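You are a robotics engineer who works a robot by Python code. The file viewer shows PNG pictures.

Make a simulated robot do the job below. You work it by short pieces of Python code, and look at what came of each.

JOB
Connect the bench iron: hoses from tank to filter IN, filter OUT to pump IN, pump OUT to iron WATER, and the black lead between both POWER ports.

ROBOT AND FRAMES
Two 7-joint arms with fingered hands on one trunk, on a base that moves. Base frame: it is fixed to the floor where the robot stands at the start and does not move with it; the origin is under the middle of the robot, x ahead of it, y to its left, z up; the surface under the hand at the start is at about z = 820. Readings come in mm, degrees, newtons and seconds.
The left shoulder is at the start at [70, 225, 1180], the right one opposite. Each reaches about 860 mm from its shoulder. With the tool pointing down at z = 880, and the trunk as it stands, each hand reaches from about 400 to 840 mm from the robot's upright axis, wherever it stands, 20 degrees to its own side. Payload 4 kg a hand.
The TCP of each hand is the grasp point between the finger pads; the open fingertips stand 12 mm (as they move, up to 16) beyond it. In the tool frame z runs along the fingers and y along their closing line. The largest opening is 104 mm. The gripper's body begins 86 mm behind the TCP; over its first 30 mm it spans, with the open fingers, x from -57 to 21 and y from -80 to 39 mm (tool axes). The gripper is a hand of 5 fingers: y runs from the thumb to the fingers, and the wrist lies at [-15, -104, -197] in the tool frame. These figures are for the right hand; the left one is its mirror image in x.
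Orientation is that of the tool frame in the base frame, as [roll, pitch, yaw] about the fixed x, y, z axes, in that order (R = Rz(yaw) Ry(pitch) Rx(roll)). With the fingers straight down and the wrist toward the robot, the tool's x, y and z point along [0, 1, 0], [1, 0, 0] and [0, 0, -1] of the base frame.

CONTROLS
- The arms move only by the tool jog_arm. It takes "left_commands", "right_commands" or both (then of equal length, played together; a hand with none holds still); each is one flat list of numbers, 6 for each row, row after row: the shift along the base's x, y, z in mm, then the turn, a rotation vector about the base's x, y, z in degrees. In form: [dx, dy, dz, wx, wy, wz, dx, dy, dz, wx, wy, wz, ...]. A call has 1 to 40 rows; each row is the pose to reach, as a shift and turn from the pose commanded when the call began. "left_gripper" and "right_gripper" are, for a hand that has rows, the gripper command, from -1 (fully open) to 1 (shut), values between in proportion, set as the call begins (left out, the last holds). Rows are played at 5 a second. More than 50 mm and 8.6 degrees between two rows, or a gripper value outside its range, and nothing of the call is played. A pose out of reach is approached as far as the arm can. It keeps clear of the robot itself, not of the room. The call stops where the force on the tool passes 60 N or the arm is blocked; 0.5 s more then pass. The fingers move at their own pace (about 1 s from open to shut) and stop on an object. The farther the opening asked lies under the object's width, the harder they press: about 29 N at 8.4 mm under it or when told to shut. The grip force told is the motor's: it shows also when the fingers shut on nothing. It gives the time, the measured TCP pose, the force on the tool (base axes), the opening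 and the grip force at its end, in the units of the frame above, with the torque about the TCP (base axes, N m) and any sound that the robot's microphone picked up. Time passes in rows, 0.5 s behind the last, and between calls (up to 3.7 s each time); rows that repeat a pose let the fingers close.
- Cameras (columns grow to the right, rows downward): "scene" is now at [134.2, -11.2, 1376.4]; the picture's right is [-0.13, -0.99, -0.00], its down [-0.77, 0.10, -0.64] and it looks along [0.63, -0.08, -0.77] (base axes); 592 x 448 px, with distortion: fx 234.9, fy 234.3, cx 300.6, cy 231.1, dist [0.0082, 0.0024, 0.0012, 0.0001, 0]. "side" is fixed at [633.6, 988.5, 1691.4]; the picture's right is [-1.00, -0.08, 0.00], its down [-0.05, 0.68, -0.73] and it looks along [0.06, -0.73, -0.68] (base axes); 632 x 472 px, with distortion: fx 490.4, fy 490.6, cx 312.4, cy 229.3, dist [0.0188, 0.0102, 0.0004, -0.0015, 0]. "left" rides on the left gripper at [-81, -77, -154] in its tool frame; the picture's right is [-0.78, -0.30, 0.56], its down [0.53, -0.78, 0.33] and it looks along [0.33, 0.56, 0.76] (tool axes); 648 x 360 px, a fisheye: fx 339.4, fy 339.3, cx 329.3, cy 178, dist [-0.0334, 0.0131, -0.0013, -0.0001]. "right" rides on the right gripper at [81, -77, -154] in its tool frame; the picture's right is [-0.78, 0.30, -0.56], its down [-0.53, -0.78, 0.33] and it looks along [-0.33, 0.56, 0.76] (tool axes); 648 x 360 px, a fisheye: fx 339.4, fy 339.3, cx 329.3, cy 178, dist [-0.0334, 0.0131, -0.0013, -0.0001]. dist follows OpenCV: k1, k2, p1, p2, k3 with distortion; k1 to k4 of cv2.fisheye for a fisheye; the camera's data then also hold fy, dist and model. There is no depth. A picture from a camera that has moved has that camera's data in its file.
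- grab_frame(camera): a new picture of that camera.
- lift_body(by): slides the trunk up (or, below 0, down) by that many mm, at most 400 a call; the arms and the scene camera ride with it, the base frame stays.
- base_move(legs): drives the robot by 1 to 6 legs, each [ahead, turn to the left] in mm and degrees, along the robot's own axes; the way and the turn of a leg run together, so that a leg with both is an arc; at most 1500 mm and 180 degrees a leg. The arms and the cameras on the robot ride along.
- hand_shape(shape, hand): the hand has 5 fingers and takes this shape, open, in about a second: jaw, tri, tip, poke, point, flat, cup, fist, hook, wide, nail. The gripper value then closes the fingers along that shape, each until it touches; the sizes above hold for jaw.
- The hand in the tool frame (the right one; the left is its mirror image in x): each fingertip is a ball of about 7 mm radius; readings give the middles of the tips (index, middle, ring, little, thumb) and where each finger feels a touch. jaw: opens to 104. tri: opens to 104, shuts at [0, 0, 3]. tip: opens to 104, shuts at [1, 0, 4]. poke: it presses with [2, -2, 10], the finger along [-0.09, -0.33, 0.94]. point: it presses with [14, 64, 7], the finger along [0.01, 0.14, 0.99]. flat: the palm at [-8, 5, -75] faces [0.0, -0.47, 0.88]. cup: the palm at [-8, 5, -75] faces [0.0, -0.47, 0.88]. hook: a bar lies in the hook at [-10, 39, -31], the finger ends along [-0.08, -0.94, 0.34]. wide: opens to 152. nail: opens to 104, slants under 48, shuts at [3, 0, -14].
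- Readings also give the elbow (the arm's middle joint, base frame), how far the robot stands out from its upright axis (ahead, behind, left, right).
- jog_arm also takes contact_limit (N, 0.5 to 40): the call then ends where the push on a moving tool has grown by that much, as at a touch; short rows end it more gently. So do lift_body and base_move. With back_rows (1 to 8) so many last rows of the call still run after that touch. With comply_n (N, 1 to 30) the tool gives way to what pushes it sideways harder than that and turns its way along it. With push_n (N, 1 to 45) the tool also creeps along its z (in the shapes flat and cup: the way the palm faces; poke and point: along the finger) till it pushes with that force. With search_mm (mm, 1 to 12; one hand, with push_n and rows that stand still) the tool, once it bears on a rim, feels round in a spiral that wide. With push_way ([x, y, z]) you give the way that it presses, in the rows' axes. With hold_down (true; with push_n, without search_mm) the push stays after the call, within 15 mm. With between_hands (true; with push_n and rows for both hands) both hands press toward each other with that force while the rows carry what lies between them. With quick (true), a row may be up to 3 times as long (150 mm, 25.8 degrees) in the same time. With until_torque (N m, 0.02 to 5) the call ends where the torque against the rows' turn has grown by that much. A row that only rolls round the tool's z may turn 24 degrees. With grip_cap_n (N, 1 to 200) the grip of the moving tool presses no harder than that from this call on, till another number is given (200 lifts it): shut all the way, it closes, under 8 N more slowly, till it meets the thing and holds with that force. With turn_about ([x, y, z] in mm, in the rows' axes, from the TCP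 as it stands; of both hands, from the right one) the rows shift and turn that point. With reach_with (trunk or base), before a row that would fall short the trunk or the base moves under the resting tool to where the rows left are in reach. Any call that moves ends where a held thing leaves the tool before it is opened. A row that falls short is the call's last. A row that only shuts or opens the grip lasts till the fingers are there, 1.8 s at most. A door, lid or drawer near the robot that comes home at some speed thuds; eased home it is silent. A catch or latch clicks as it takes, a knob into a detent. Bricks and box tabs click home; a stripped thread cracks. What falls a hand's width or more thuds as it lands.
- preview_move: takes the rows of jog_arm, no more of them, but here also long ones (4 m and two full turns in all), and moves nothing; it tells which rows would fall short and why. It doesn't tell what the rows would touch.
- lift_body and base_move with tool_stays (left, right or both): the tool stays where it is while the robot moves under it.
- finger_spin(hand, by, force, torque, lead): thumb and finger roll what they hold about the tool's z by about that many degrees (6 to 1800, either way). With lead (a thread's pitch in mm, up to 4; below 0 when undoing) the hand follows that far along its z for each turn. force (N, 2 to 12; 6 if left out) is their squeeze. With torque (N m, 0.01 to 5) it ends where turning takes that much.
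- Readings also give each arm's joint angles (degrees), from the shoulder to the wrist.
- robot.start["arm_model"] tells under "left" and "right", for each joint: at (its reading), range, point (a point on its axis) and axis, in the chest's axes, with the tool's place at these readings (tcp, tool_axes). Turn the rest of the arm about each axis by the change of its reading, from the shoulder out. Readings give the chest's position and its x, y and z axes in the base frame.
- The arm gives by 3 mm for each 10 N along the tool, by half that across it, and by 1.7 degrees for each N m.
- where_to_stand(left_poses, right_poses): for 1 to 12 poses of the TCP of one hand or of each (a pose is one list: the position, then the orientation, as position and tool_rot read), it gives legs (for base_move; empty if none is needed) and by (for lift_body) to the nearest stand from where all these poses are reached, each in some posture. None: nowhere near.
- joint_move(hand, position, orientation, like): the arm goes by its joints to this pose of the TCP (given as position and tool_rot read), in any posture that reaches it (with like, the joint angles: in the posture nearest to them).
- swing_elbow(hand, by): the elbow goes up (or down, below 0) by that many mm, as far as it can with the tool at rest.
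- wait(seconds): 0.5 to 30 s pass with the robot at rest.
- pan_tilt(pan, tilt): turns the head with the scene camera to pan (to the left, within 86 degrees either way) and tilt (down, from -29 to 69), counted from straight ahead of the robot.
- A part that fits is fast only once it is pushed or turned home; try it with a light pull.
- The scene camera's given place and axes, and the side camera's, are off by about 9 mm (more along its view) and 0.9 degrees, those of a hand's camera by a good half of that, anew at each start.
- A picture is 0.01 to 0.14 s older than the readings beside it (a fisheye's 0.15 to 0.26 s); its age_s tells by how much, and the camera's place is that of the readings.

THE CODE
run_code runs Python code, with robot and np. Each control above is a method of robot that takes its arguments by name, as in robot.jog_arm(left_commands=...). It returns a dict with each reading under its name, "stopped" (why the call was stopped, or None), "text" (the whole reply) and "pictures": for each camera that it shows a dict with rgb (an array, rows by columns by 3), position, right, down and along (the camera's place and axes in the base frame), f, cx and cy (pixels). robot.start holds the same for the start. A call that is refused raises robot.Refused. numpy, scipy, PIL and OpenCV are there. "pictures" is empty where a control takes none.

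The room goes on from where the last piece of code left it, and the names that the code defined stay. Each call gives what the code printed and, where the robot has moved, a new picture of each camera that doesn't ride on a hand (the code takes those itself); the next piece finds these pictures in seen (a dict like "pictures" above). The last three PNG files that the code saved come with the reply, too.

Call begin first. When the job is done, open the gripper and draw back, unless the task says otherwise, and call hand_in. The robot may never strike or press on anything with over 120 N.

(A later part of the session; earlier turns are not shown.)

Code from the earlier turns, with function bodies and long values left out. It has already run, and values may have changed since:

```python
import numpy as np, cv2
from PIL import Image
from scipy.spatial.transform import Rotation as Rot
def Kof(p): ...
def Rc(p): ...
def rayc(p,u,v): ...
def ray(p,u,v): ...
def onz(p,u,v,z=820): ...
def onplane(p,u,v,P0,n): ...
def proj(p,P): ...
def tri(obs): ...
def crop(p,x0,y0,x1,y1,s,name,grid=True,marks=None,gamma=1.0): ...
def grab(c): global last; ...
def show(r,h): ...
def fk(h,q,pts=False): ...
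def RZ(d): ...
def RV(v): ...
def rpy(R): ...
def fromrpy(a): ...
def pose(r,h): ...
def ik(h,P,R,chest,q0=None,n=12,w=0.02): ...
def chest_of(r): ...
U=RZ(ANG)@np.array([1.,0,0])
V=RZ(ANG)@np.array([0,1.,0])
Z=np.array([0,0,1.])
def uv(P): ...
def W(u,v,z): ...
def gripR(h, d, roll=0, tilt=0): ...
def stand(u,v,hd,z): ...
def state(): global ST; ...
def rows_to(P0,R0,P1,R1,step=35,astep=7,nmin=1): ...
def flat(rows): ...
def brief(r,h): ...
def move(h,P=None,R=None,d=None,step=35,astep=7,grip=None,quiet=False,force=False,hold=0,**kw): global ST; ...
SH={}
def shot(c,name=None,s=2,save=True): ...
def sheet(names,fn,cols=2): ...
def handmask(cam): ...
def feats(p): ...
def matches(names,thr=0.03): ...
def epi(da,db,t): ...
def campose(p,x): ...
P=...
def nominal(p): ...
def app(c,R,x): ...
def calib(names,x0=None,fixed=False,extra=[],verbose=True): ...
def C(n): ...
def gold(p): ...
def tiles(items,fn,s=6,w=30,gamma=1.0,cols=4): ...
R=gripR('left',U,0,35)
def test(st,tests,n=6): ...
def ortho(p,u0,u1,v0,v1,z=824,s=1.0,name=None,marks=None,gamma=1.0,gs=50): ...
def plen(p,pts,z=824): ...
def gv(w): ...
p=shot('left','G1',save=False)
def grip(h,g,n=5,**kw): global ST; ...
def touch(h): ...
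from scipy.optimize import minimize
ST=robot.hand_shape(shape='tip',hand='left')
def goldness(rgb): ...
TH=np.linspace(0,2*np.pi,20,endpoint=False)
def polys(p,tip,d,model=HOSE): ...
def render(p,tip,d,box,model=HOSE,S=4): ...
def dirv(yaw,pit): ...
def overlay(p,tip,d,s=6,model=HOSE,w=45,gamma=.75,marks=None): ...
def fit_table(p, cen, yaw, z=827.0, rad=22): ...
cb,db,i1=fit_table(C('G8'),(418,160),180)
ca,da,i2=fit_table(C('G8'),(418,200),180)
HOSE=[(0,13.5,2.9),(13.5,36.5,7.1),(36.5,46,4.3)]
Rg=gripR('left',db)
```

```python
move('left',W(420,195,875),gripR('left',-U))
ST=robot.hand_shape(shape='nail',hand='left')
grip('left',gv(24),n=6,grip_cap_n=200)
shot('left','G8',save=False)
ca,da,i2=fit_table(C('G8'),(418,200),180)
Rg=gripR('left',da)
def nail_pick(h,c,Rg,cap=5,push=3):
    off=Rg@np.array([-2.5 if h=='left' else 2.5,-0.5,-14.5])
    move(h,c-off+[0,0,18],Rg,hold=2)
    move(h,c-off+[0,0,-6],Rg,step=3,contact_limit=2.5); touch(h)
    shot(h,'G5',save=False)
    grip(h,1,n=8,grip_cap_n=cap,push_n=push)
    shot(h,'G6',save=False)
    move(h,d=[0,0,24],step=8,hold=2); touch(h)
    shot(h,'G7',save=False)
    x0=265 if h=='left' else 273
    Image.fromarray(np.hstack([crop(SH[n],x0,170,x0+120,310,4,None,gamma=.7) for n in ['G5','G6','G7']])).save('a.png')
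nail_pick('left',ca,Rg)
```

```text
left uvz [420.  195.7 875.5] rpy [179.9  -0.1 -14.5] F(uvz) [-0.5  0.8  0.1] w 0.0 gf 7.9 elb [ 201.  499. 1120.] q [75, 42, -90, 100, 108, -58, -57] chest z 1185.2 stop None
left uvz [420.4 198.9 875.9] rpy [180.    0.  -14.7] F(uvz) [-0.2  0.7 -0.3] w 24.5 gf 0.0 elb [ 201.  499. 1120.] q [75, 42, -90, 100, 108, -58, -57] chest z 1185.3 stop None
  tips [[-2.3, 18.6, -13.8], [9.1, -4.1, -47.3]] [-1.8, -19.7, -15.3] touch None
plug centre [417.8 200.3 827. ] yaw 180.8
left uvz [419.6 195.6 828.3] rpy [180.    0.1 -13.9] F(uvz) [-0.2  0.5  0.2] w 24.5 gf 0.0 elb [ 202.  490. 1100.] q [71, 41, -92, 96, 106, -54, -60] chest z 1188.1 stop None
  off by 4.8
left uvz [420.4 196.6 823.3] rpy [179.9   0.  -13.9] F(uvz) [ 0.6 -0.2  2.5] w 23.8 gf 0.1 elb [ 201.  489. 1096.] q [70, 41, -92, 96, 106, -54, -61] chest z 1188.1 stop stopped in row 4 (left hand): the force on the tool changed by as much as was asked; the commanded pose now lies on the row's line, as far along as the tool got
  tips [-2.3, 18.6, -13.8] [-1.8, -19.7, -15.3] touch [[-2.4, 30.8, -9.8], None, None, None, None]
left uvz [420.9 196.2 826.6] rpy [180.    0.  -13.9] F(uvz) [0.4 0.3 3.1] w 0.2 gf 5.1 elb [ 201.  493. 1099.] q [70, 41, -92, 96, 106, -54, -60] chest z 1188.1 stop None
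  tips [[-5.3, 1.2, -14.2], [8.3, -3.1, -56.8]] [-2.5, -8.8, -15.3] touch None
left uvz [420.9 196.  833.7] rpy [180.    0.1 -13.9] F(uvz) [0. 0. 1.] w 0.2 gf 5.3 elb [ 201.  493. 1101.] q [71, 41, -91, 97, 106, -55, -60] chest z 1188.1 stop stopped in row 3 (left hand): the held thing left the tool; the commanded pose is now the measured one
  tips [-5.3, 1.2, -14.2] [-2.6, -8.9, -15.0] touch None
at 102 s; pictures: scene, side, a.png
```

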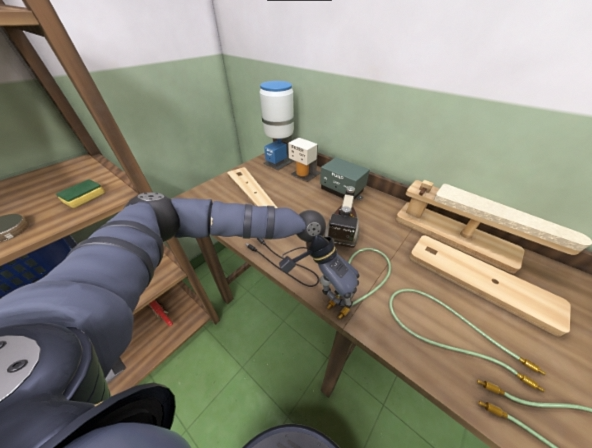

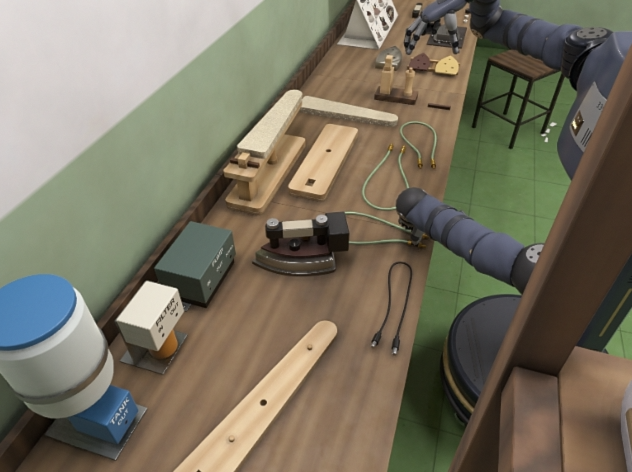

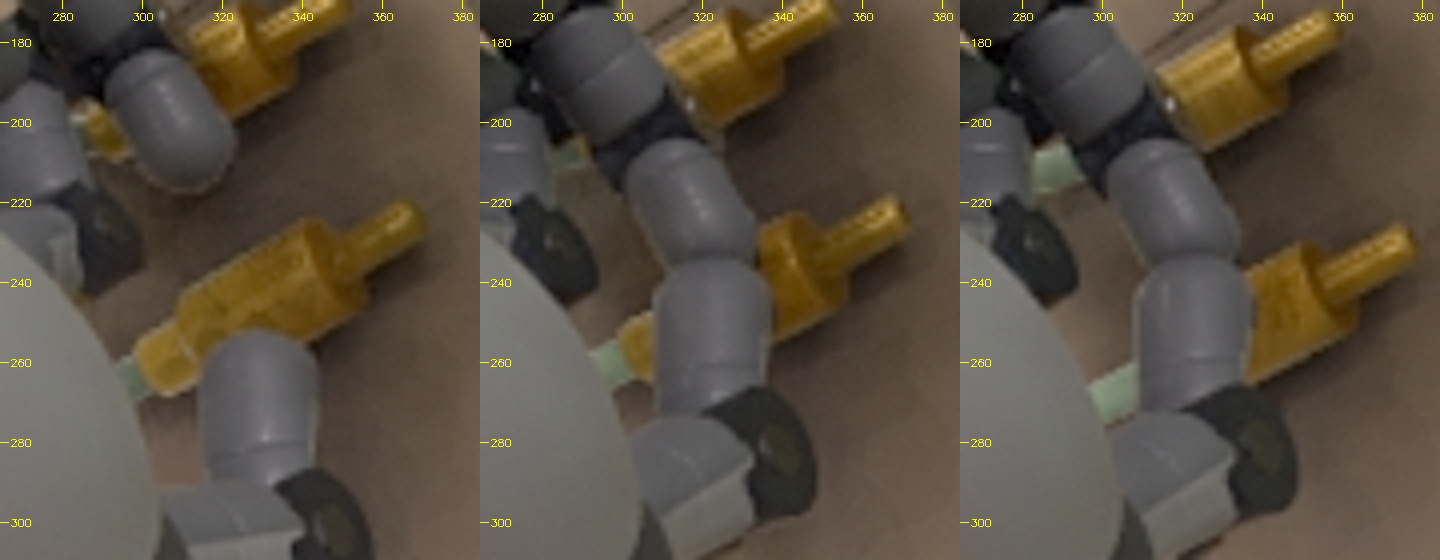

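```python
def fine(h,P,R=None,tol=0.9,n=3,**kw):
    global ST
    for i in range(n):
        P0,R0=pose(ST,h); e=np.array(P)-P0; rv=Rot.from_matrix((R if R is not None else R0)@R0.T).as_rotvec(degrees=True)
        if np.linalg.norm(e)<tol and np.linalg.norm(rv)<0.6: break
        if np.linalg.norm(rv)<0.4: rv=rv*0
        ST=robot.jog_arm(**{h+'_commands':flat([np.r_[e,rv]]*3)},**kw)
    print('  fine',i,'err',uv(pose(ST,h)[0]-P))
move('left',W(420,165,875))
ST=robot.hand_shape(shape='tip',hand='left')
grip('left',gv(26),n=6,grip_cap_n=200)
shot('left','G8',save=False)
cb,db,i1=fit_table(C('G8'),(416,161),178); ca,da,i2=fit_table(C('G8'),(418,200),180)
Rg=gripR('left',db)
move('left',cb+[0,0,20]-0.5*V,Rg,hold=2); fine('left',cb+[0,0,20]-0.5*V,Rg)
move('left',d=[0,0,-22],step=3,contact_limit=2.5); touch('left')
grip('left',1,n=8,grip_cap_n=12)
P0,R0=pose(ST,'left')
move('left',W(425,120,P0[2]),RZ(35)@R0,step=6,astep=4); touch('left')
shot('left','G6',save=False)
crop(SH['G6'],200,100,500,360,4,'a.png',gamma=.7)
```

```text
left uvz [419.1 163.7 876.1] rpy [-179.9    0.   -13.9] F(uvz) [-0.2 -0.4 -0.1] w 0.2 gf 4.7 elb [ 218.  489. 1120.] q [75, 39, -90, 101, 104, -56, -51] chest z 1188.1 stop None
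left uvz [418.9 164.  875.9] rpy [180.    0.  -13.9] F(uvz) [0.1 0.5 0.5] w 26.2 gf 0.1 elb [ 218.  489. 1120.] q [75, 39, -90, 101, 105, -56, -51] chest z 1188.1 stop None
  tips [[-0.2, 20.0, 4.9], [8.8, -2.5, -46.9]] [0.2, -21.1, 3.8] touch None
plug centre [414.4 162.8 827. ] yaw 175.1
plug centre [417.1 200.6 827. ] yaw 178.7
left uvz [415.2 162.9 846.6] rpy [180.    0.  -19.6] F(uvz) [ 0.3 -0.3 -0.3] w 26.2 gf 0.1 elb [ 220.  478. 1103.] q [73, 37, -92, 98, 106, -57, -59] chest z 1187.4 stop None
  fine 2 err [ 0.2  0.4 -0.7]
left uvz [414.5 163.9 833. ] rpy [180.    0.  -19.6] F(uvz) [ 0.7 -1.   1.2] w 26.8 gf 0.0 elb [ 219.  477. 1095.] q [71, 37, -92, 97, 105, -56, -60] chest z 1187.3 stop stopped in row 6 (left hand): the force on the tool changed by as much as was asked; the commanded pose now lies on the row's line, as far along as the tool got
  tips [0.4, 20.0, 4.4] [0.2, -21.1, 3.8] touch [[-3.5, 22.0, 12.7], None, None, None, None]
left uvz [414.6 164.  832.9] rpy [180.    0.  -19.6] F(uvz) [0.2 0.4 1.2] w 10.7 gf 12.0 elb [ 219.  477. 1095.] q [71, 37, -92, 97, 105, -56, -60] chest z 1187.4 stop None
  tips [[-1.1, 12.5, 4.4], [8.6, -1.0, -59.1]] [-0.6, -10.8, 3.5] touch [[-1.4, 8.7, 4.5], None, None, None, [-1.4, -6.1, 4.0]]
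left uvz [424.3 119.1 831.9] rpy [-179.8    0.1   15.6] F(uvz) [0.7 0.2 0.9] w 10.7 gf 12.2 elb [ 224.  477. 1098.] q [72, 36, -97, 109, 69, -42, 2] chest z 1185.4 stop None
  tips [-1.1, 12.5, 4.4] [-0.6, -10.8, 3.5] touch [[-1.1, 8.7, 4.2], None, None, None, [-1.4, -6.6, 3.3]]
at 117 s; pictures: scene, side, a.png
```

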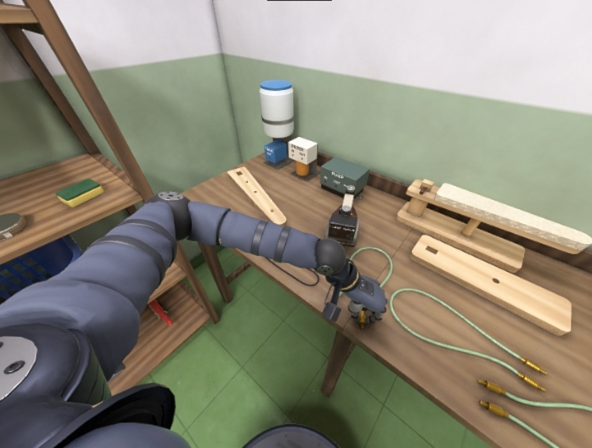

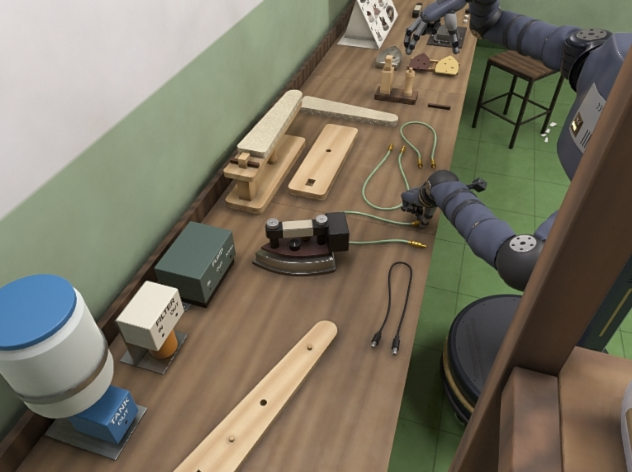

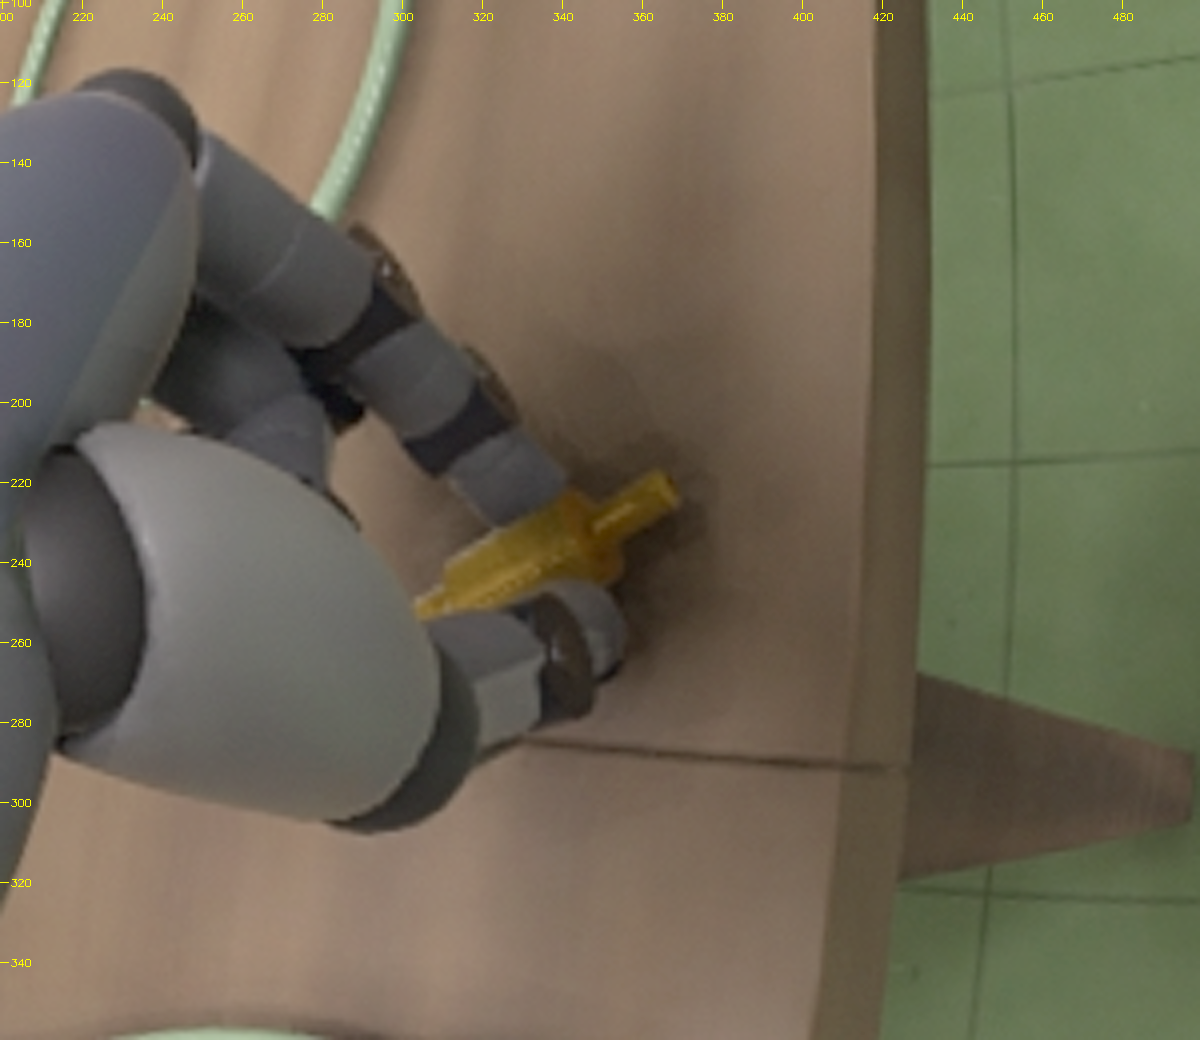

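```python
move('left',W(420,75,832.5),gripR('left',-V),step=6,astep=4); touch('left')
shot('left','G6',save=False)
move('left',d=[0,0,20],step=3,hold=2); touch('left')
shot('left','G7',save=False)
Image.fromarray(np.hstack([crop(SH[n],275,180,395,300,5,None,gamma=.7) for n in ['G6','G7']])).save('a.png')
```

```text
left uvz [419.1  76.6 834.2] rpy [179.7  -0.1  75.6] F(uvz) [-0.3 -0.7 -1.4] w 10.7 gf 11.6 elb [ 244.  391. 1013.] q [56, 20, -88, 117, 21, -88, 79] chest z 1186.7 stop None
  tips [-1.1, 12.5, 4.4] [-0.6, -10.8, 3.5] touch [[-1.3, 8.2, 4.5], None, None, None, [-0.6, -5.6, 3.7]]
left uvz [420.5  73.9 854.4] rpy [179.7   0.   75.5] F(uvz) [-1.   1.1 -0.2] w 9.9 gf 12.1 elb [ 246.  391. 1018.] q [58, 20, -86, 118, 23, -91, 78] chest z 1186.7 stop None
  tips [-1.2, 13.9, 4.0] [-1.2, -9.5, 2.7] touch [[-1.1, 7.9, 4.0], None, None, None, [-1.1, -4.7, 4.6]]
at 123 s; pictures: scene, side, a.png
```

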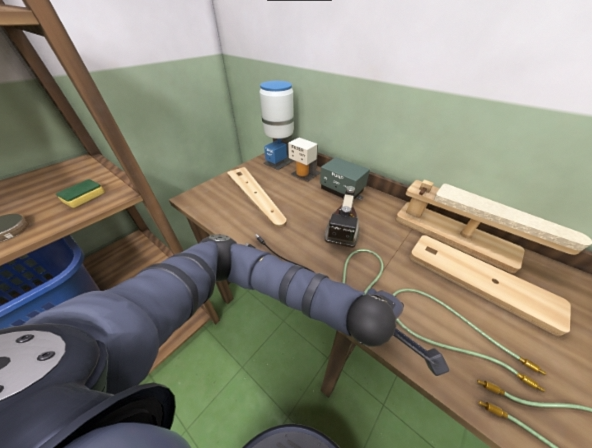

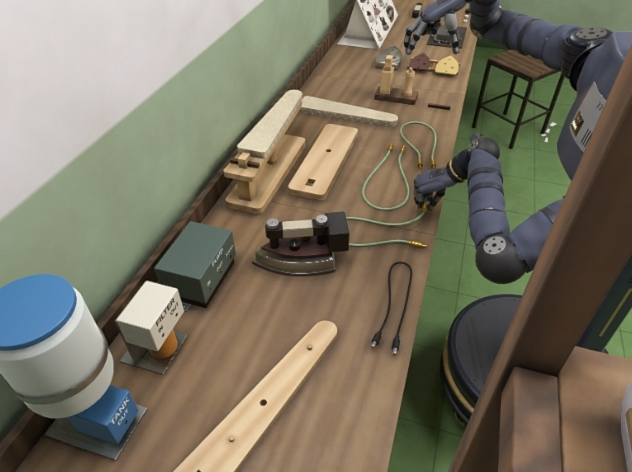

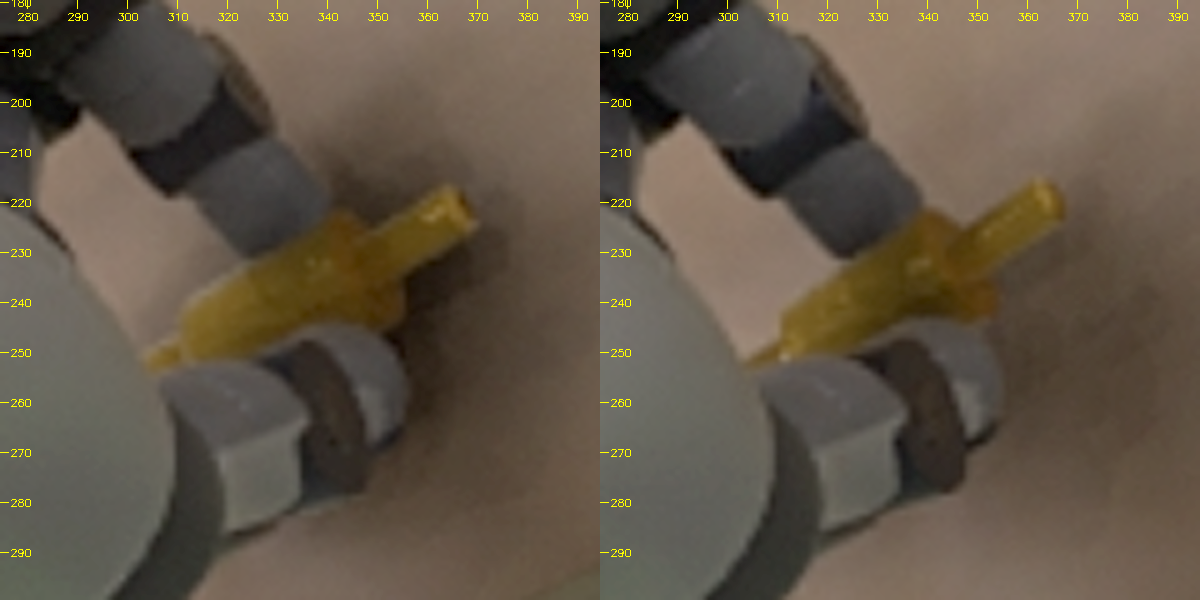

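```python
ims=[]
ST=robot.wait(seconds=10); brief(ST,'left'); touch('left'); ims.append(shot('left')['rgb'])
move('left',d=[0,0,-10],step=3,hold=1); touch('left')
grip('left',1,n=6,grip_cap_n=20); ims.append(shot('left')['rgb'])
grip('left',1,n=6,grip_cap_n=200); ims.append(shot('left')['rgb'])
Image.fromarray(np.hstack([crop(i,285,190,385,290,5,None,gamma=.7) for i in ims])).save('a.png')
```

```text
left uvz [420.5  74.1 854.3] rpy [179.7   0.   75.5] F(uvz) [-0.3  0.3  0.1] w 10.6 gf 11.8 elb [ 246.  391. 1018.] q [58, 20, -86, 118, 23, -91, 78] chest z 1186.7 stop None
  tips [-1.3, 12.6, 3.9] [-0.9, -11.0, 2.8] touch [[-0.7, 9.0, 4.1], None, None, None, [-1.1, -6.0, 3.6]]
left uvz [421.   74.1 843.2] rpy [179.7   0.   75.5] F(uvz) [ 0.4  0.2 -0.3] w 10.6 gf 11.8 elb [ 248.  392. 1012.] q [57, 20, -86, 117, 22, -90, 78] chest z 1186.7 stop None
  tips [-1.3, 12.6, 3.9] [-0.9, -11.0, 2.8] touch [[-1.4, 8.3, 4.3], None, None, None, [-0.7, -6.0, 3.8]]
left uvz [420.9  74.1 843.3] rpy [179.7   0.   75.5] F(uvz) [0.7 0.3 0.4] w 10.6 gf 20.0 elb [ 248.  392. 1012.] q [57, 20, -86, 117, 22, -90, 78] chest z 1186.7 stop None
  tips [[-1.8, 12.2, 4.0], [8.6, -1.0, -59.1]] [1.6, -11.1, 3.0] touch [[-1.2, 9.3, 3.7], None, None, None, [-0.4, -6.4, 3.0]]
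left uvz [420.8  74.1 843.3] rpy [179.7   0.   75.5] F(uvz) [-0.  -0.3 -0.8] w 9.7 gf 28.8 elb [ 248.  392. 1012.] q [57, 20, -86, 117, 22, -90, 78] chest z 1186.7 stop None
  tips [[-0.4, 12.2, 3.6], [8.6, -1.0, -59.1]] [-1.6, -10.5, 2.5] touch [[-1.7, 9.2, 3.6], None, None, None, [-1.7, -5.8, 2.9]]
at 138 s; pictures: scene, side, a.png
```

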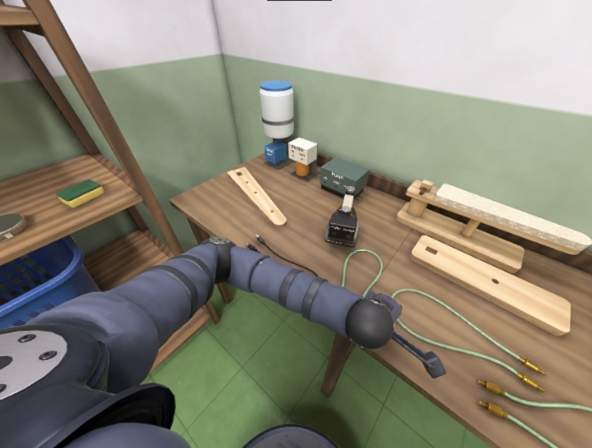

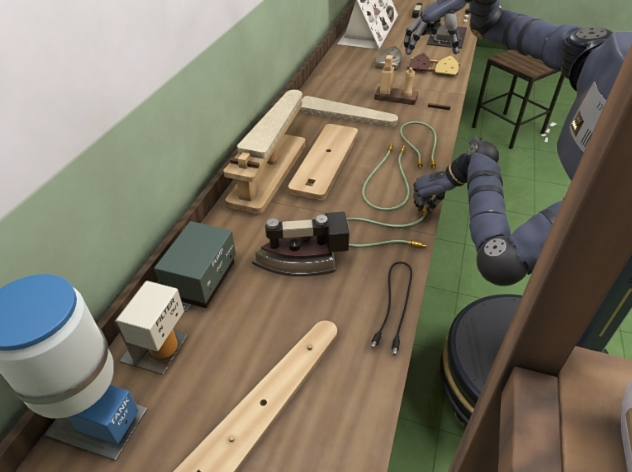

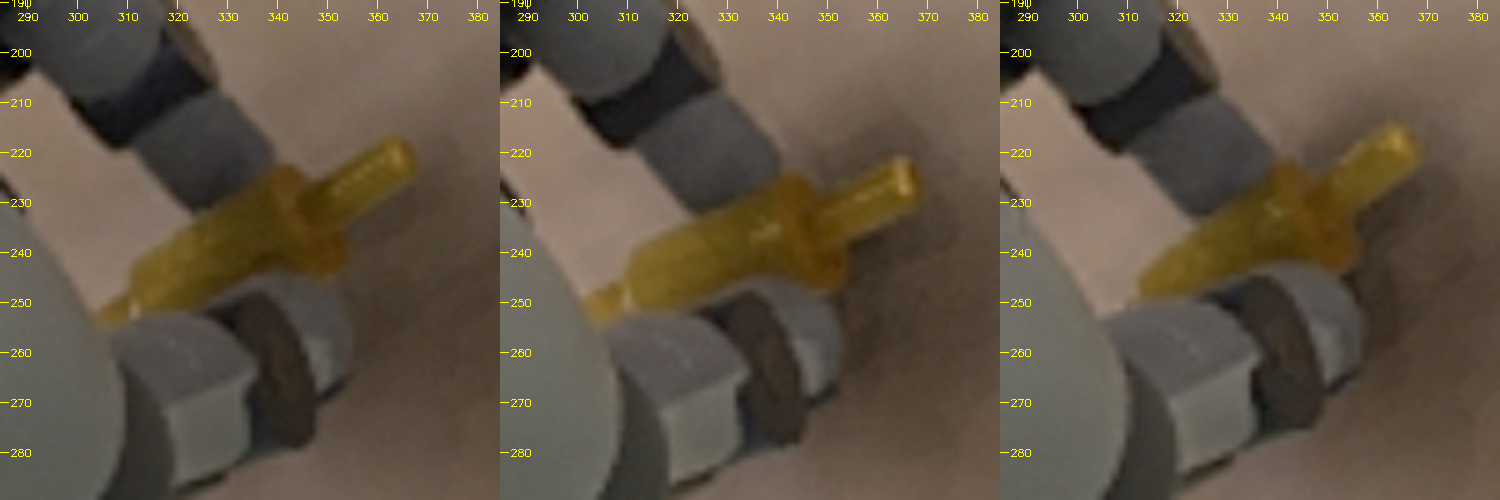

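```python
move('left',d=[0,0,-16],step=3,contact_limit=2.5); touch('left')
grip('left',gv(26),n=4)
move('left',d=[0,0,30])
TIP={'left':np.array([-0.5,0,3.6]),'right':np.array([0.5,0,3.6])}
Rg=gripR('left',-V,0,30)
move('left',W(420,75,865),Rg,hold=1)
shot('left','G8',save=False)
cb,db,i1=fit_table(C('G8'),(420,75),-90)
Image.fromarray(i1).save('b.png'); crop(SH['G8'],0,0,648,360,2,'a.png')
```

```text
left uvz [420.3  75.2 832.8] rpy [179.7   0.   75.5] F(uvz) [ 0.6 -0.6  0.1] w 9.7 gf 28.9 elb [ 241.  392. 1008.] q [56, 20, -87, 116, 20, -88, 78] chest z 1186.7 stop stopped in row 6 (left hand): the force on the tool changed by as much as was asked; the commanded pose now lies on the row's line, as far along as the tool got
  tips [-0.4, 12.2, 3.6] [-1.6, -10.5, 2.5] touch [[-1.1, 9.4, 3.5], None, None, None, [-0.8, -5.3, 2.5]]
left uvz [420.5  75.2 832.4] rpy [179.7   0.   75.5] F(uvz) [-0.   0.9 -0.1] w 28.0 gf 0.1 elb [ 243.  393. 1009.] q [56, 20, -87, 116, 20, -88, 78] chest z 1186.7 stop None
  tips [[-0.2, 20.2, 4.2], [8.4, -3.7, -47.4]] [0.0, -21.4, 2.9] touch None
left uvz [422.   73.8 863.4] rpy [179.6   0.1  75.5] F(uvz) [ 0.5 -0.4  0.5] w 28.0 gf 0.1 elb [ 248.  392. 1020.] q [58, 19, -84, 119, 24, -92, 77] chest z 1186.7 stop None
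left uvz [418.3  78.2 865.9] rpy [180.   30.   75.4] F(uvz) [ 0.1 -0.1  0.6] w 28.0 gf 0.1 elb [ 166.  459. 1003.] q [47, 36, -75, 122, 29, -58, 80] chest z 1186.2 stop None
plug centre [421.5  75.7 827. ] yaw -137.1
at 144 s; pictures: scene, side, b.png, a.png
```

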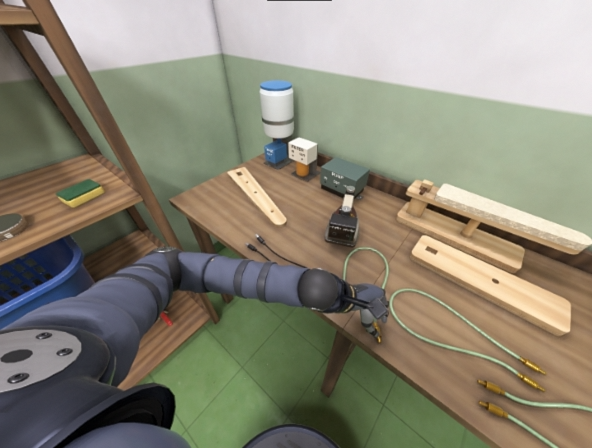

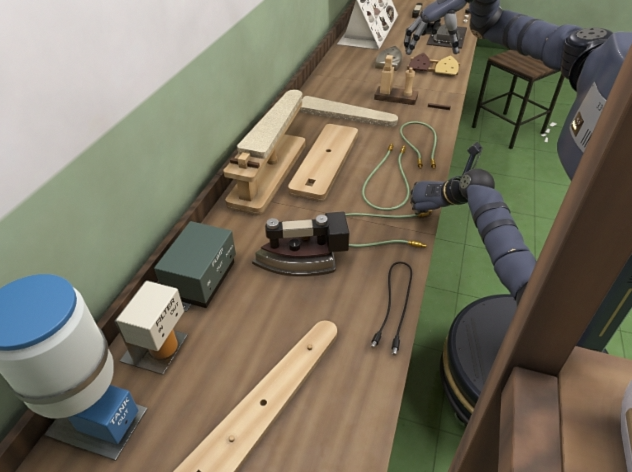

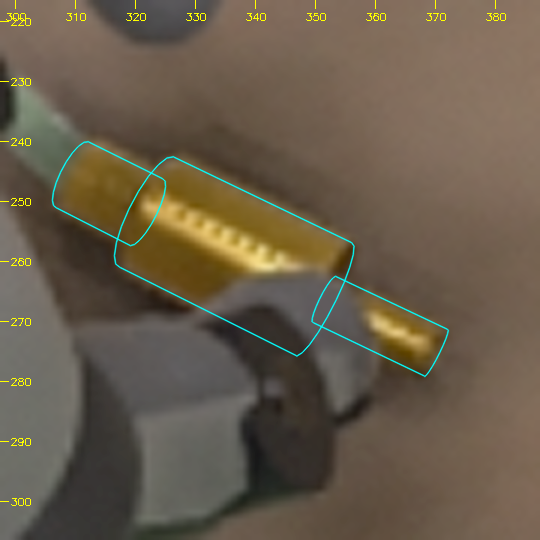

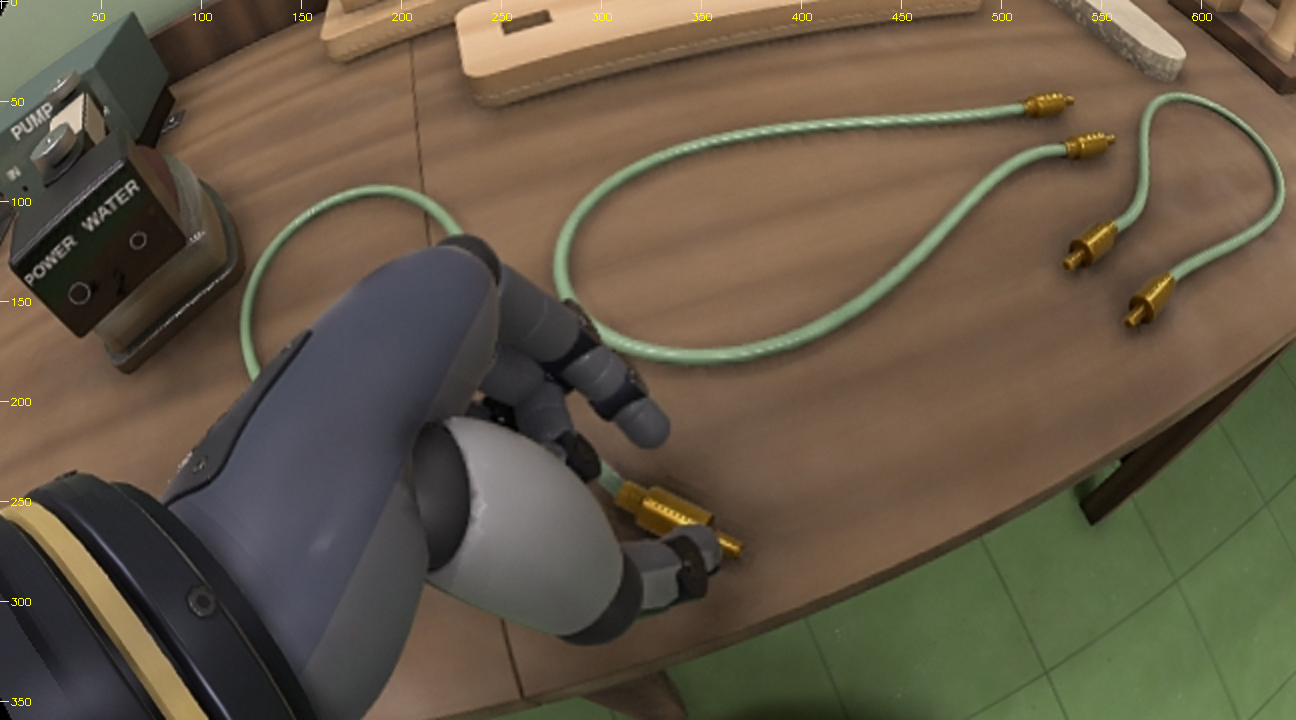

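```python
def tip_pick(h,c,d,tilt=30,roll=0,back=1.0,cap=12,lift=15,ztab=820,up=16):
    Rg=gripR(h,d,roll,tilt); P=c-back*d-Rg@TIP[h]
    move(h,P+[0,0,up],Rg,hold=1,step=20); fine(h,P+[0,0,up],Rg)
    move(h,d=[0,0,-up-4],step=3,contact_limit=2.5); touch(h)
    P1,R1=pose(ST,h); print('  ball centres at',uv(P1+R1@TIP[h]))
    if (P1+R1@TIP[h])[2]>c[2]+4.5: print('HIGH TOUCH'); shot(h,'G5'); return False
    shot(h,'G5',save=False)
    grip(h,1,n=7,grip_cap_n=cap)
    shot(h,'G6',save=False)
    move(h,d=[0,0,lift],step=3,hold=1); touch(h)
    shot(h,'G7',save=False)
    x0=275 if h=='left' else 263
    Image.fromarray(np.hstack([crop(SH[n],x0,180,x0+120,300,4,None,gamma=.7) for n in ['G5','G6','G7']])).save('a.png')
    return ST[h+'_gripper_width']>3
tip_pick('left',cb,db)
```

```text
left uvz [423.8  74.8 845. ] rpy [-180.    30.1   27.8] F(uvz) [ 0.8  0.4 -0.3] w 28.0 gf 0.1 elb [ 221.  448. 1051.] q [62, 31, -84, 95, 97, -47, -2] chest z 1187.1 stop None
  fine 2 err [0.4 0.3 0.2]
left uvz [424.2  78.4 833. ] rpy [-179.8   30.2   28.5] F(uvz) [-0.   0.1  0.6] w 28.0 gf 0.1 elb [ 222.  448. 1047.] q [62, 31, -85, 94, 97, -45, -3] chest z 1186.4 stop stopped in row 7 (left hand): the force on the tool changed by as much as was asked; the commanded pose now lies on the row's line, as far along as the tool got
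  tips [-0.2, 20.2, 4.2] [0.0, -21.4, 2.9] touch [None, None, None, None, [5.5, -23.4, 12.6]]
  ball centres at [422.6  76.8 830.1]
left uvz [424.2  78.4 832.8] rpy [-179.9   30.2   28.4] F(uvz) [-0.1 -0.4  0.2] w 12.3 gf 5.2 elb [ 221.  451. 1048.] q [61, 31, -85, 94, 97, -45, -3] chest z 1186.4 stop None
  tips [[-1.1, 12.8, 4.1], [7.5, -3.3, -58.6]] [-0.3, -12.3, 2.6] touch [[-0.3, 7.6, 4.0], None, None, None, [-0.2, -7.9, 3.9]]
left uvz [423.3  77.8 847.8] rpy [-179.9   30.2   28.4] F(uvz) [ 0.   1.1 -0.1] w 12.3 gf 5.2 elb [ 224.  454. 1051.] q [63, 32, -84, 96, 97, -46, -1] chest z 1186.4 stop None
  tips [-1.1, 12.8, 4.1] [-0.3, -12.3, 2.6] touch [[0.3, 8.5, 4.8], None, None, None, [0.3, -7.2, 4.0]]
at 155 s; pictures: scene, side, a.png
```

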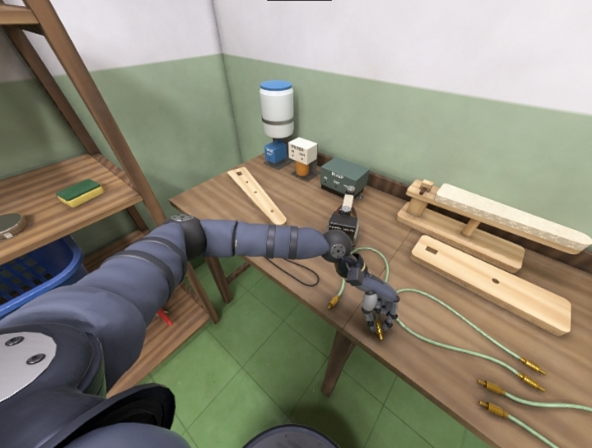

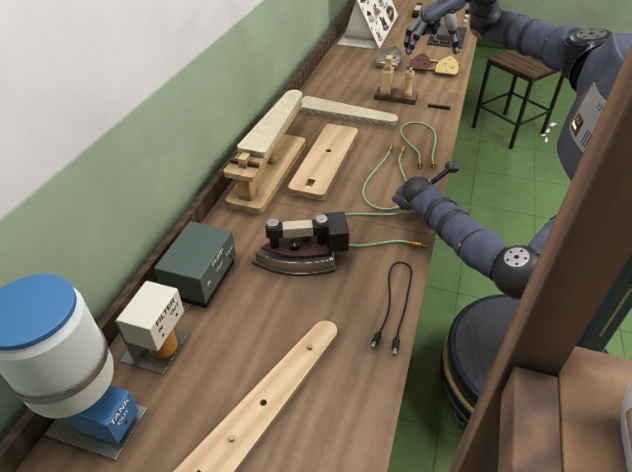

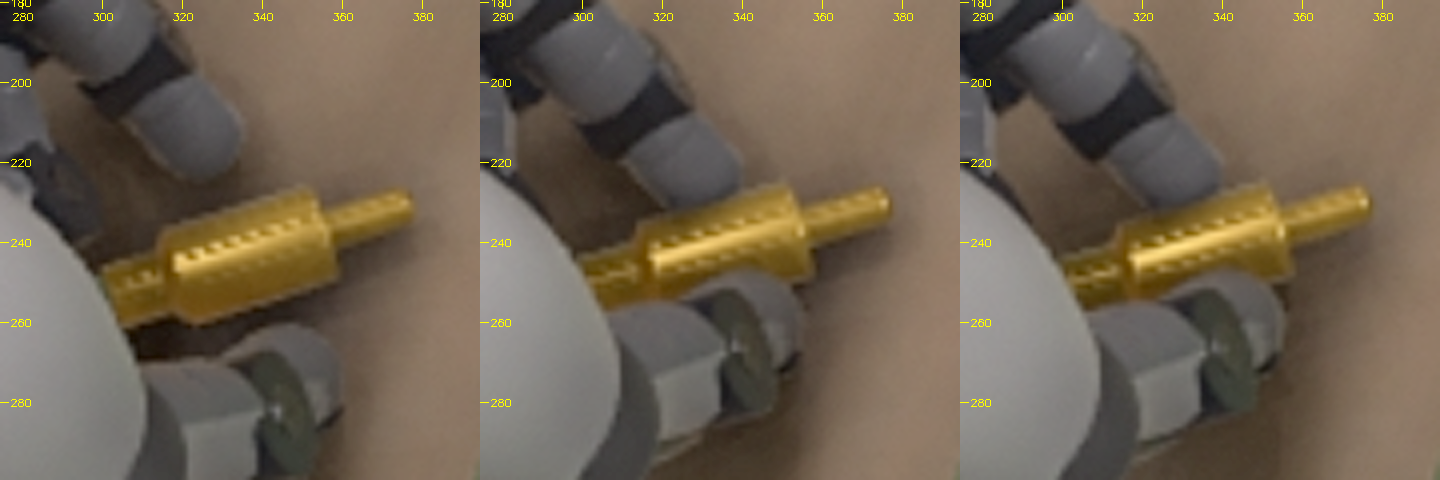

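```python
ims=[]
move('left',d=[0,0,-8],step=3,hold=1); touch('left')
grip('left',1,n=6,grip_cap_n=15); ims.append(shot('left')['rgb'])
grip('left',1,n=6,grip_cap_n=200); ims.append(shot('left')['rgb']); print(ST['text'])
Image.fromarray(np.hstack([crop(i,285,190,385,290,5,None,gamma=.7) for i in ims])).save('a.png')
```

```text
left uvz [424.4  77.8 841.4] rpy [-179.9   30.2   28.4] F(uvz) [-0.4  0.6 -0.3] w 12.3 gf 5.3 elb [ 220.  455. 1052.] q [62, 32, -84, 95, 97, -46, -2] chest z 1186.4 stop None
  tips [-1.1, 12.8, 4.1] [-0.3, -12.3, 2.6] touch [[0.4, 8.5, 3.7], None, None, None, [-0.4, -7.5, 3.9]]
left uvz [424.5  77.9 841.4] rpy [-179.9   30.2   28.4] F(uvz) [ 0.2 -0.6 -0.1] w 11.7 gf 6.7 elb [ 220.  455. 1052.] q [62, 32, -84, 95, 97, -46, -2] chest z 1186.4 stop None
  tips [[-0.6, 12.0, 3.8], [7.7, -2.4, -58.1]] [-1.8, -12.5, 2.9] touch [[-0.1, 7.6, 4.1], None, None, None, [-0.3, -6.8, 4.3]]
left uvz [424.5  77.8 841.4] rpy [-179.9   30.2   28.4] F(uvz) [0.1 0.1 0. ] w 10.9 gf 13.6 elb [ 220.  455. 1052.] q [62, 32, -84, 95, 97, -46, -2] chest z 1186.4 stop None
  tips [[-1.5, 11.9, 4.1], [8.4, -1.2, -57.7]] [-0.5, -11.9, 3.4] touch [[-1.4, 7.8, 4.3], None, None, None, [-1.1, -6.0, 3.9]]
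clock: 159.2
left_position: [430.4, -31.7, 841.4]
left_tool_rot: [-179.9, 30.2, 28.4]
left_contact_force: [-1.0, 0.7, -0.8]
left_mean force: [0.1, 0.42, 0.17]
left_ft_torque: [-0.02, 0.02, 0.01]
left_gripper_width: 10.9
left_finger_force: 12.6
left_shape: tip
left_fingertips: [[-1.5, 11.9, 4.1], [8.4, -1.2, -57.7], [24.7, -4.1, -65.7], [36.8, -5.4, -71.0], [-0.5, -11.9, 3.4]]
left_touch: [[-0.7, 7.6, 4.4], -, -, -, [-1.0, -6.2, 3.9]]
left_joint angles: [62.0, 31.6, -84.5, 95.3, 96.9, -45.8, -1.9]
left_elbow: [327.3, 384.5, 1052.2]
right_position: [434.8, -264.8, 1176.8]
right_tool_rot: [-179.9, -0.1, 90.0]
right_contact_force: [0.5, -0.5, 0.2]
right_mean force: [-0.11, 0.17, -0.06]
right_ft_torque: [-0.01, 0.0, 0.0]
right_gripper_width: 102.0
right_finger_force: 0.0
right_shape: tri
right_fingertips: [[8.4, 58.0, 3.1], [-8.7, 59.1, 3.4], [-25.1, -7.5, -55.0], [-35.7, -8.1, -61.9], [0.2, -60.4, 2.7]]
right_joint angles: [79.0, 57.8, -33.8, 126.1, -102.5, 113.6, -126.3]
right_elbow: [251.9, -496.7, 1166.4]
trunk travel left (down, up): [-681.0, 259.0]
robot x, y, heading: [0.5, -0.1, -0.0]
stands out: [536.0, 270.0, 449.0, 578.0]
chest position: [1.7, -0.5, 1186.4]
chest axes: [[1.0, 0.0, -0.0002], [0.0, 1.0, 0.0001], [0.0002, -0.0001, 1.0]]
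head pan, tilt: [24.9, 44.9]
at 159 s; pictures: scene, side, a.png
```

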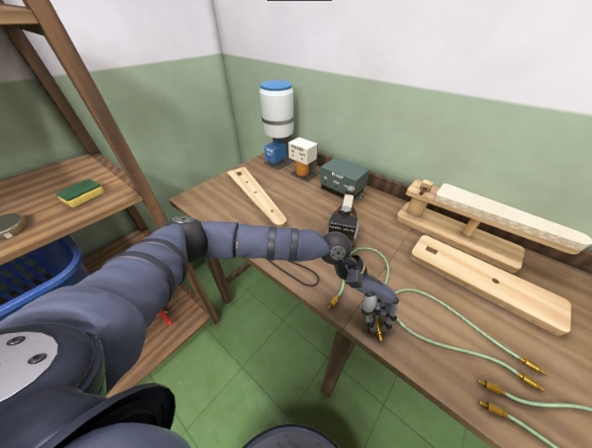

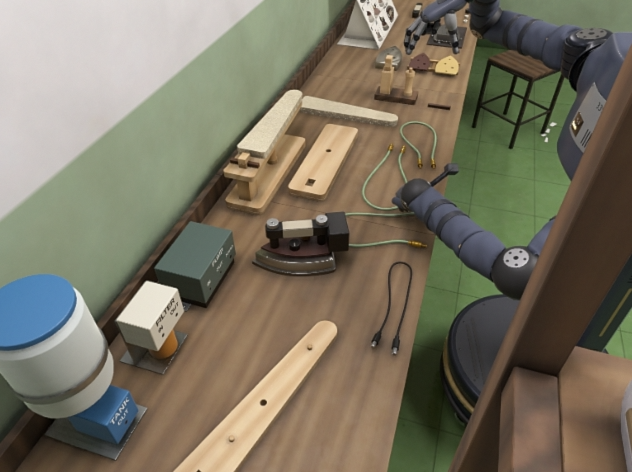

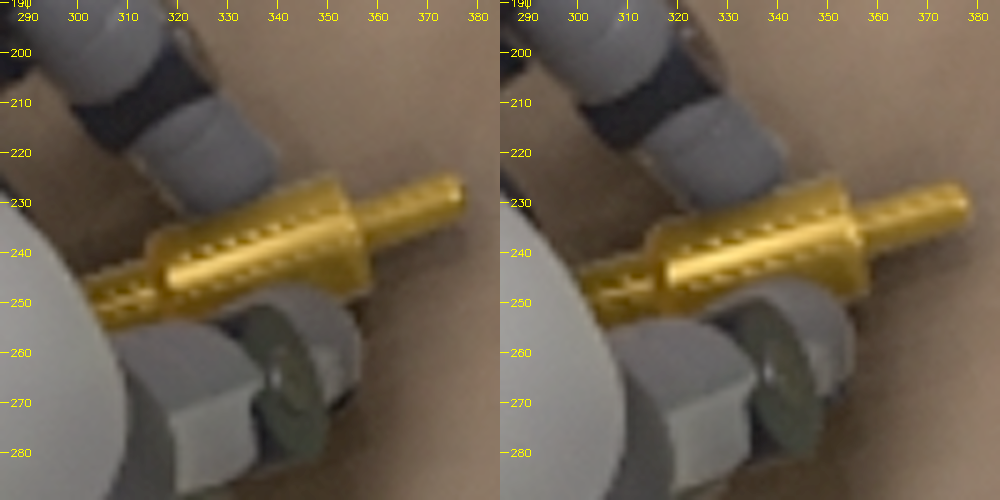

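```python
move('left',d=[0,0,12],step=4,hold=0)
Image.fromarray(np.vstack([ortho(C(n),345,405,20,230,z=820,s=5,gs=10,gamma=.7) for n in ['L2','L7','G8']])).save('a.png')
```

```text
left uvz [422.9  78.2 852.1] rpy [-179.9   30.2   28.4] F(uvz) [ 0.8 -0.3 -0.2] w 10.9 gf 13.1 elb [ 222.  454. 1055.] q [63, 32, -84, 96, 97, -46, 0] chest z 1186.4 stop None
at 160 s; pictures: scene, side, a.png
```

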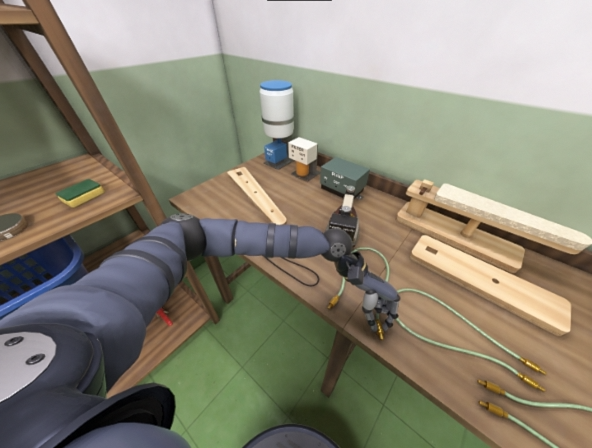

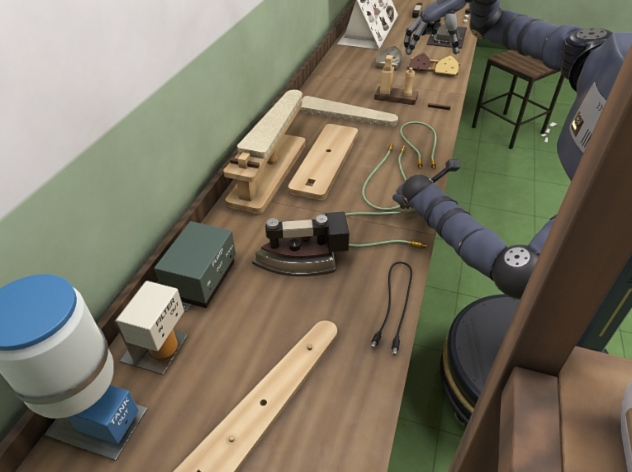

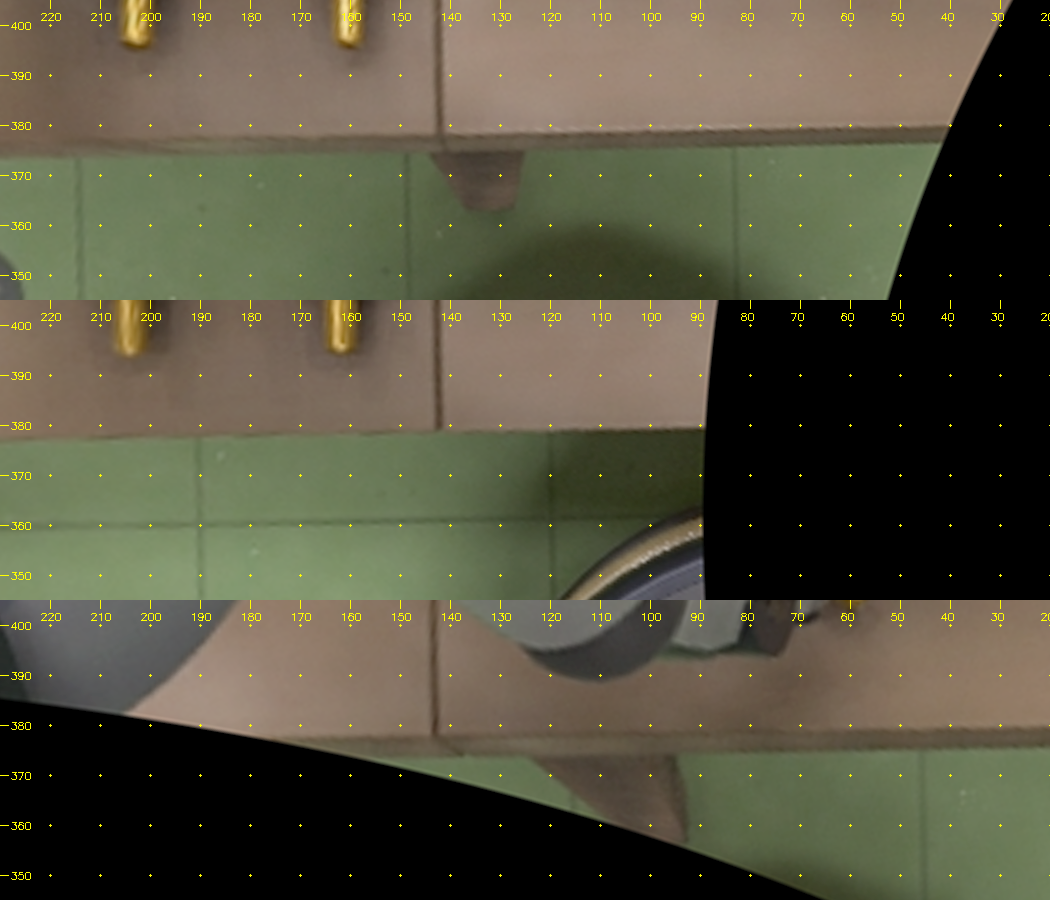

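```python
UE=RZ(0.75)@U; VE=RZ(0.75)@V
def edge_pt(v): return W(378.3-0.013*(v-143),v,820)
def plug_t(h,tilt,delta,fwd=1.0):
    s,c=np.sin(np.radians(tilt)),np.cos(np.radians(tilt)); sg=-1 if h=='left' else 1
    d=np.array([sg*c,0,s]); dn=np.array([-sg*s,0,c])
    return TIP[h]-delta*dn+fwd*d, d, dn
ct,dt,dnt=plug_t('left',30,-3)
Rg=gripR('left',-VE,45,30); nrm=Rg@dnt; print(uv(nrm),uv(Rg@dt))
E=edge_pt(70)
move('left',W(395,72,862),gripR('left',-VE,0,30),step=10,astep=5); touch('left')
Pa=E-nrm*22-Rg@ct
move('left',Pa,Rg,step=8,astep=4); fine('left',Pa,Rg); touch('left')
shot('left','G8',save=False); p=C('G8'); P,R=pose(ST,'left')
crop(p,220,150,460,330,5,'a.png',marks=proj(p,[edge_pt(v) for v in range(20,130,10)]+[P+R@ct,P+R@(ct+25*dt)]))
```

```text
[ 0.7  0.  -0.7] [ 0. -1.  0.]
left uvz [396.2  71.2 861.4] rpy [179.9  30.   76.8] F(uvz) [-0.1  0.1  0.2] w 10.1 gf 17.3 elb [162. 462. 995.] q [46, 37, -77, 126, 24, -61, 86] chest z 1186.8 stop None
  tips [-1.1, 5.2, 1.5] [-2.1, -4.7, 0.9] touch None
left uvz [396.4  71.4 861. ] rpy [-179.7   30.1   76.8] F(uvz) [ 0.1 -0.8  0.7] w 0.1 gf 18.8 elb [159. 462. 997.] q [46, 37, -77, 126, 24, -61, 86] chest z 1186.8 stop stopped in row 1 (left hand): the held thing left the tool; the commanded pose is now the measured one
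Traceback (most recent call last):
  File "code30", line 13, in <module>
    move('left',Pa,Rg,step=8,astep=4); fine('left',Pa,Rg); touch('left')
                                       ~~~~^^^^^^^^^^^^^^
  File "code23", line 8, in fine
    ST=robot.jog_arm(**{h+'_commands':flat([np.r_[e,rv]]*3)},**kw)
Refused: row 1 steps farther than a row can; nothing moved
at 164 s; pictures: scene, side
```

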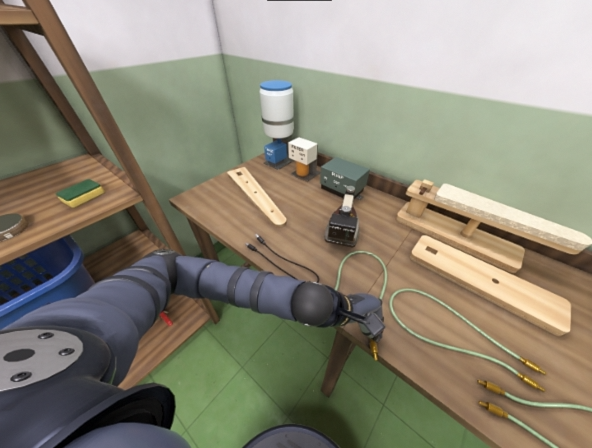

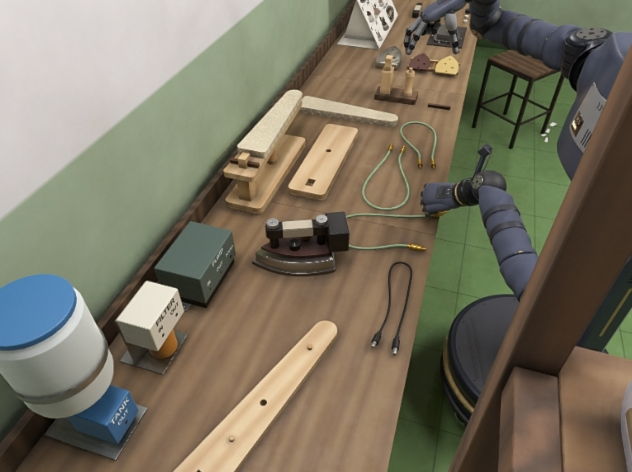

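```python
move('left',W(400,90,880),gripR('left',dirv(-140,0),0,30),grip=gv(26),hold=2,grip_cap_n=200)
shot('left','G8',save=False); p=C('G8')
ortho(p,330,450,10,160,z=827,s=5,gs=10,name='b.png')
crop(p,0,0,648,360,2,'a.png')
```

```text
left uvz [397.7  88.  881. ] rpy [179.4  29.6  25.2] F(uvz) [-0.2 -0.6  0. ] w 25.8 gf 0.2 elb [ 213.  475. 1074.] q [66, 36, -84, 103, 99, -48, -1] chest z 1185.4 stop None
at 166 s; pictures: scene, side, b.png, a.png
```

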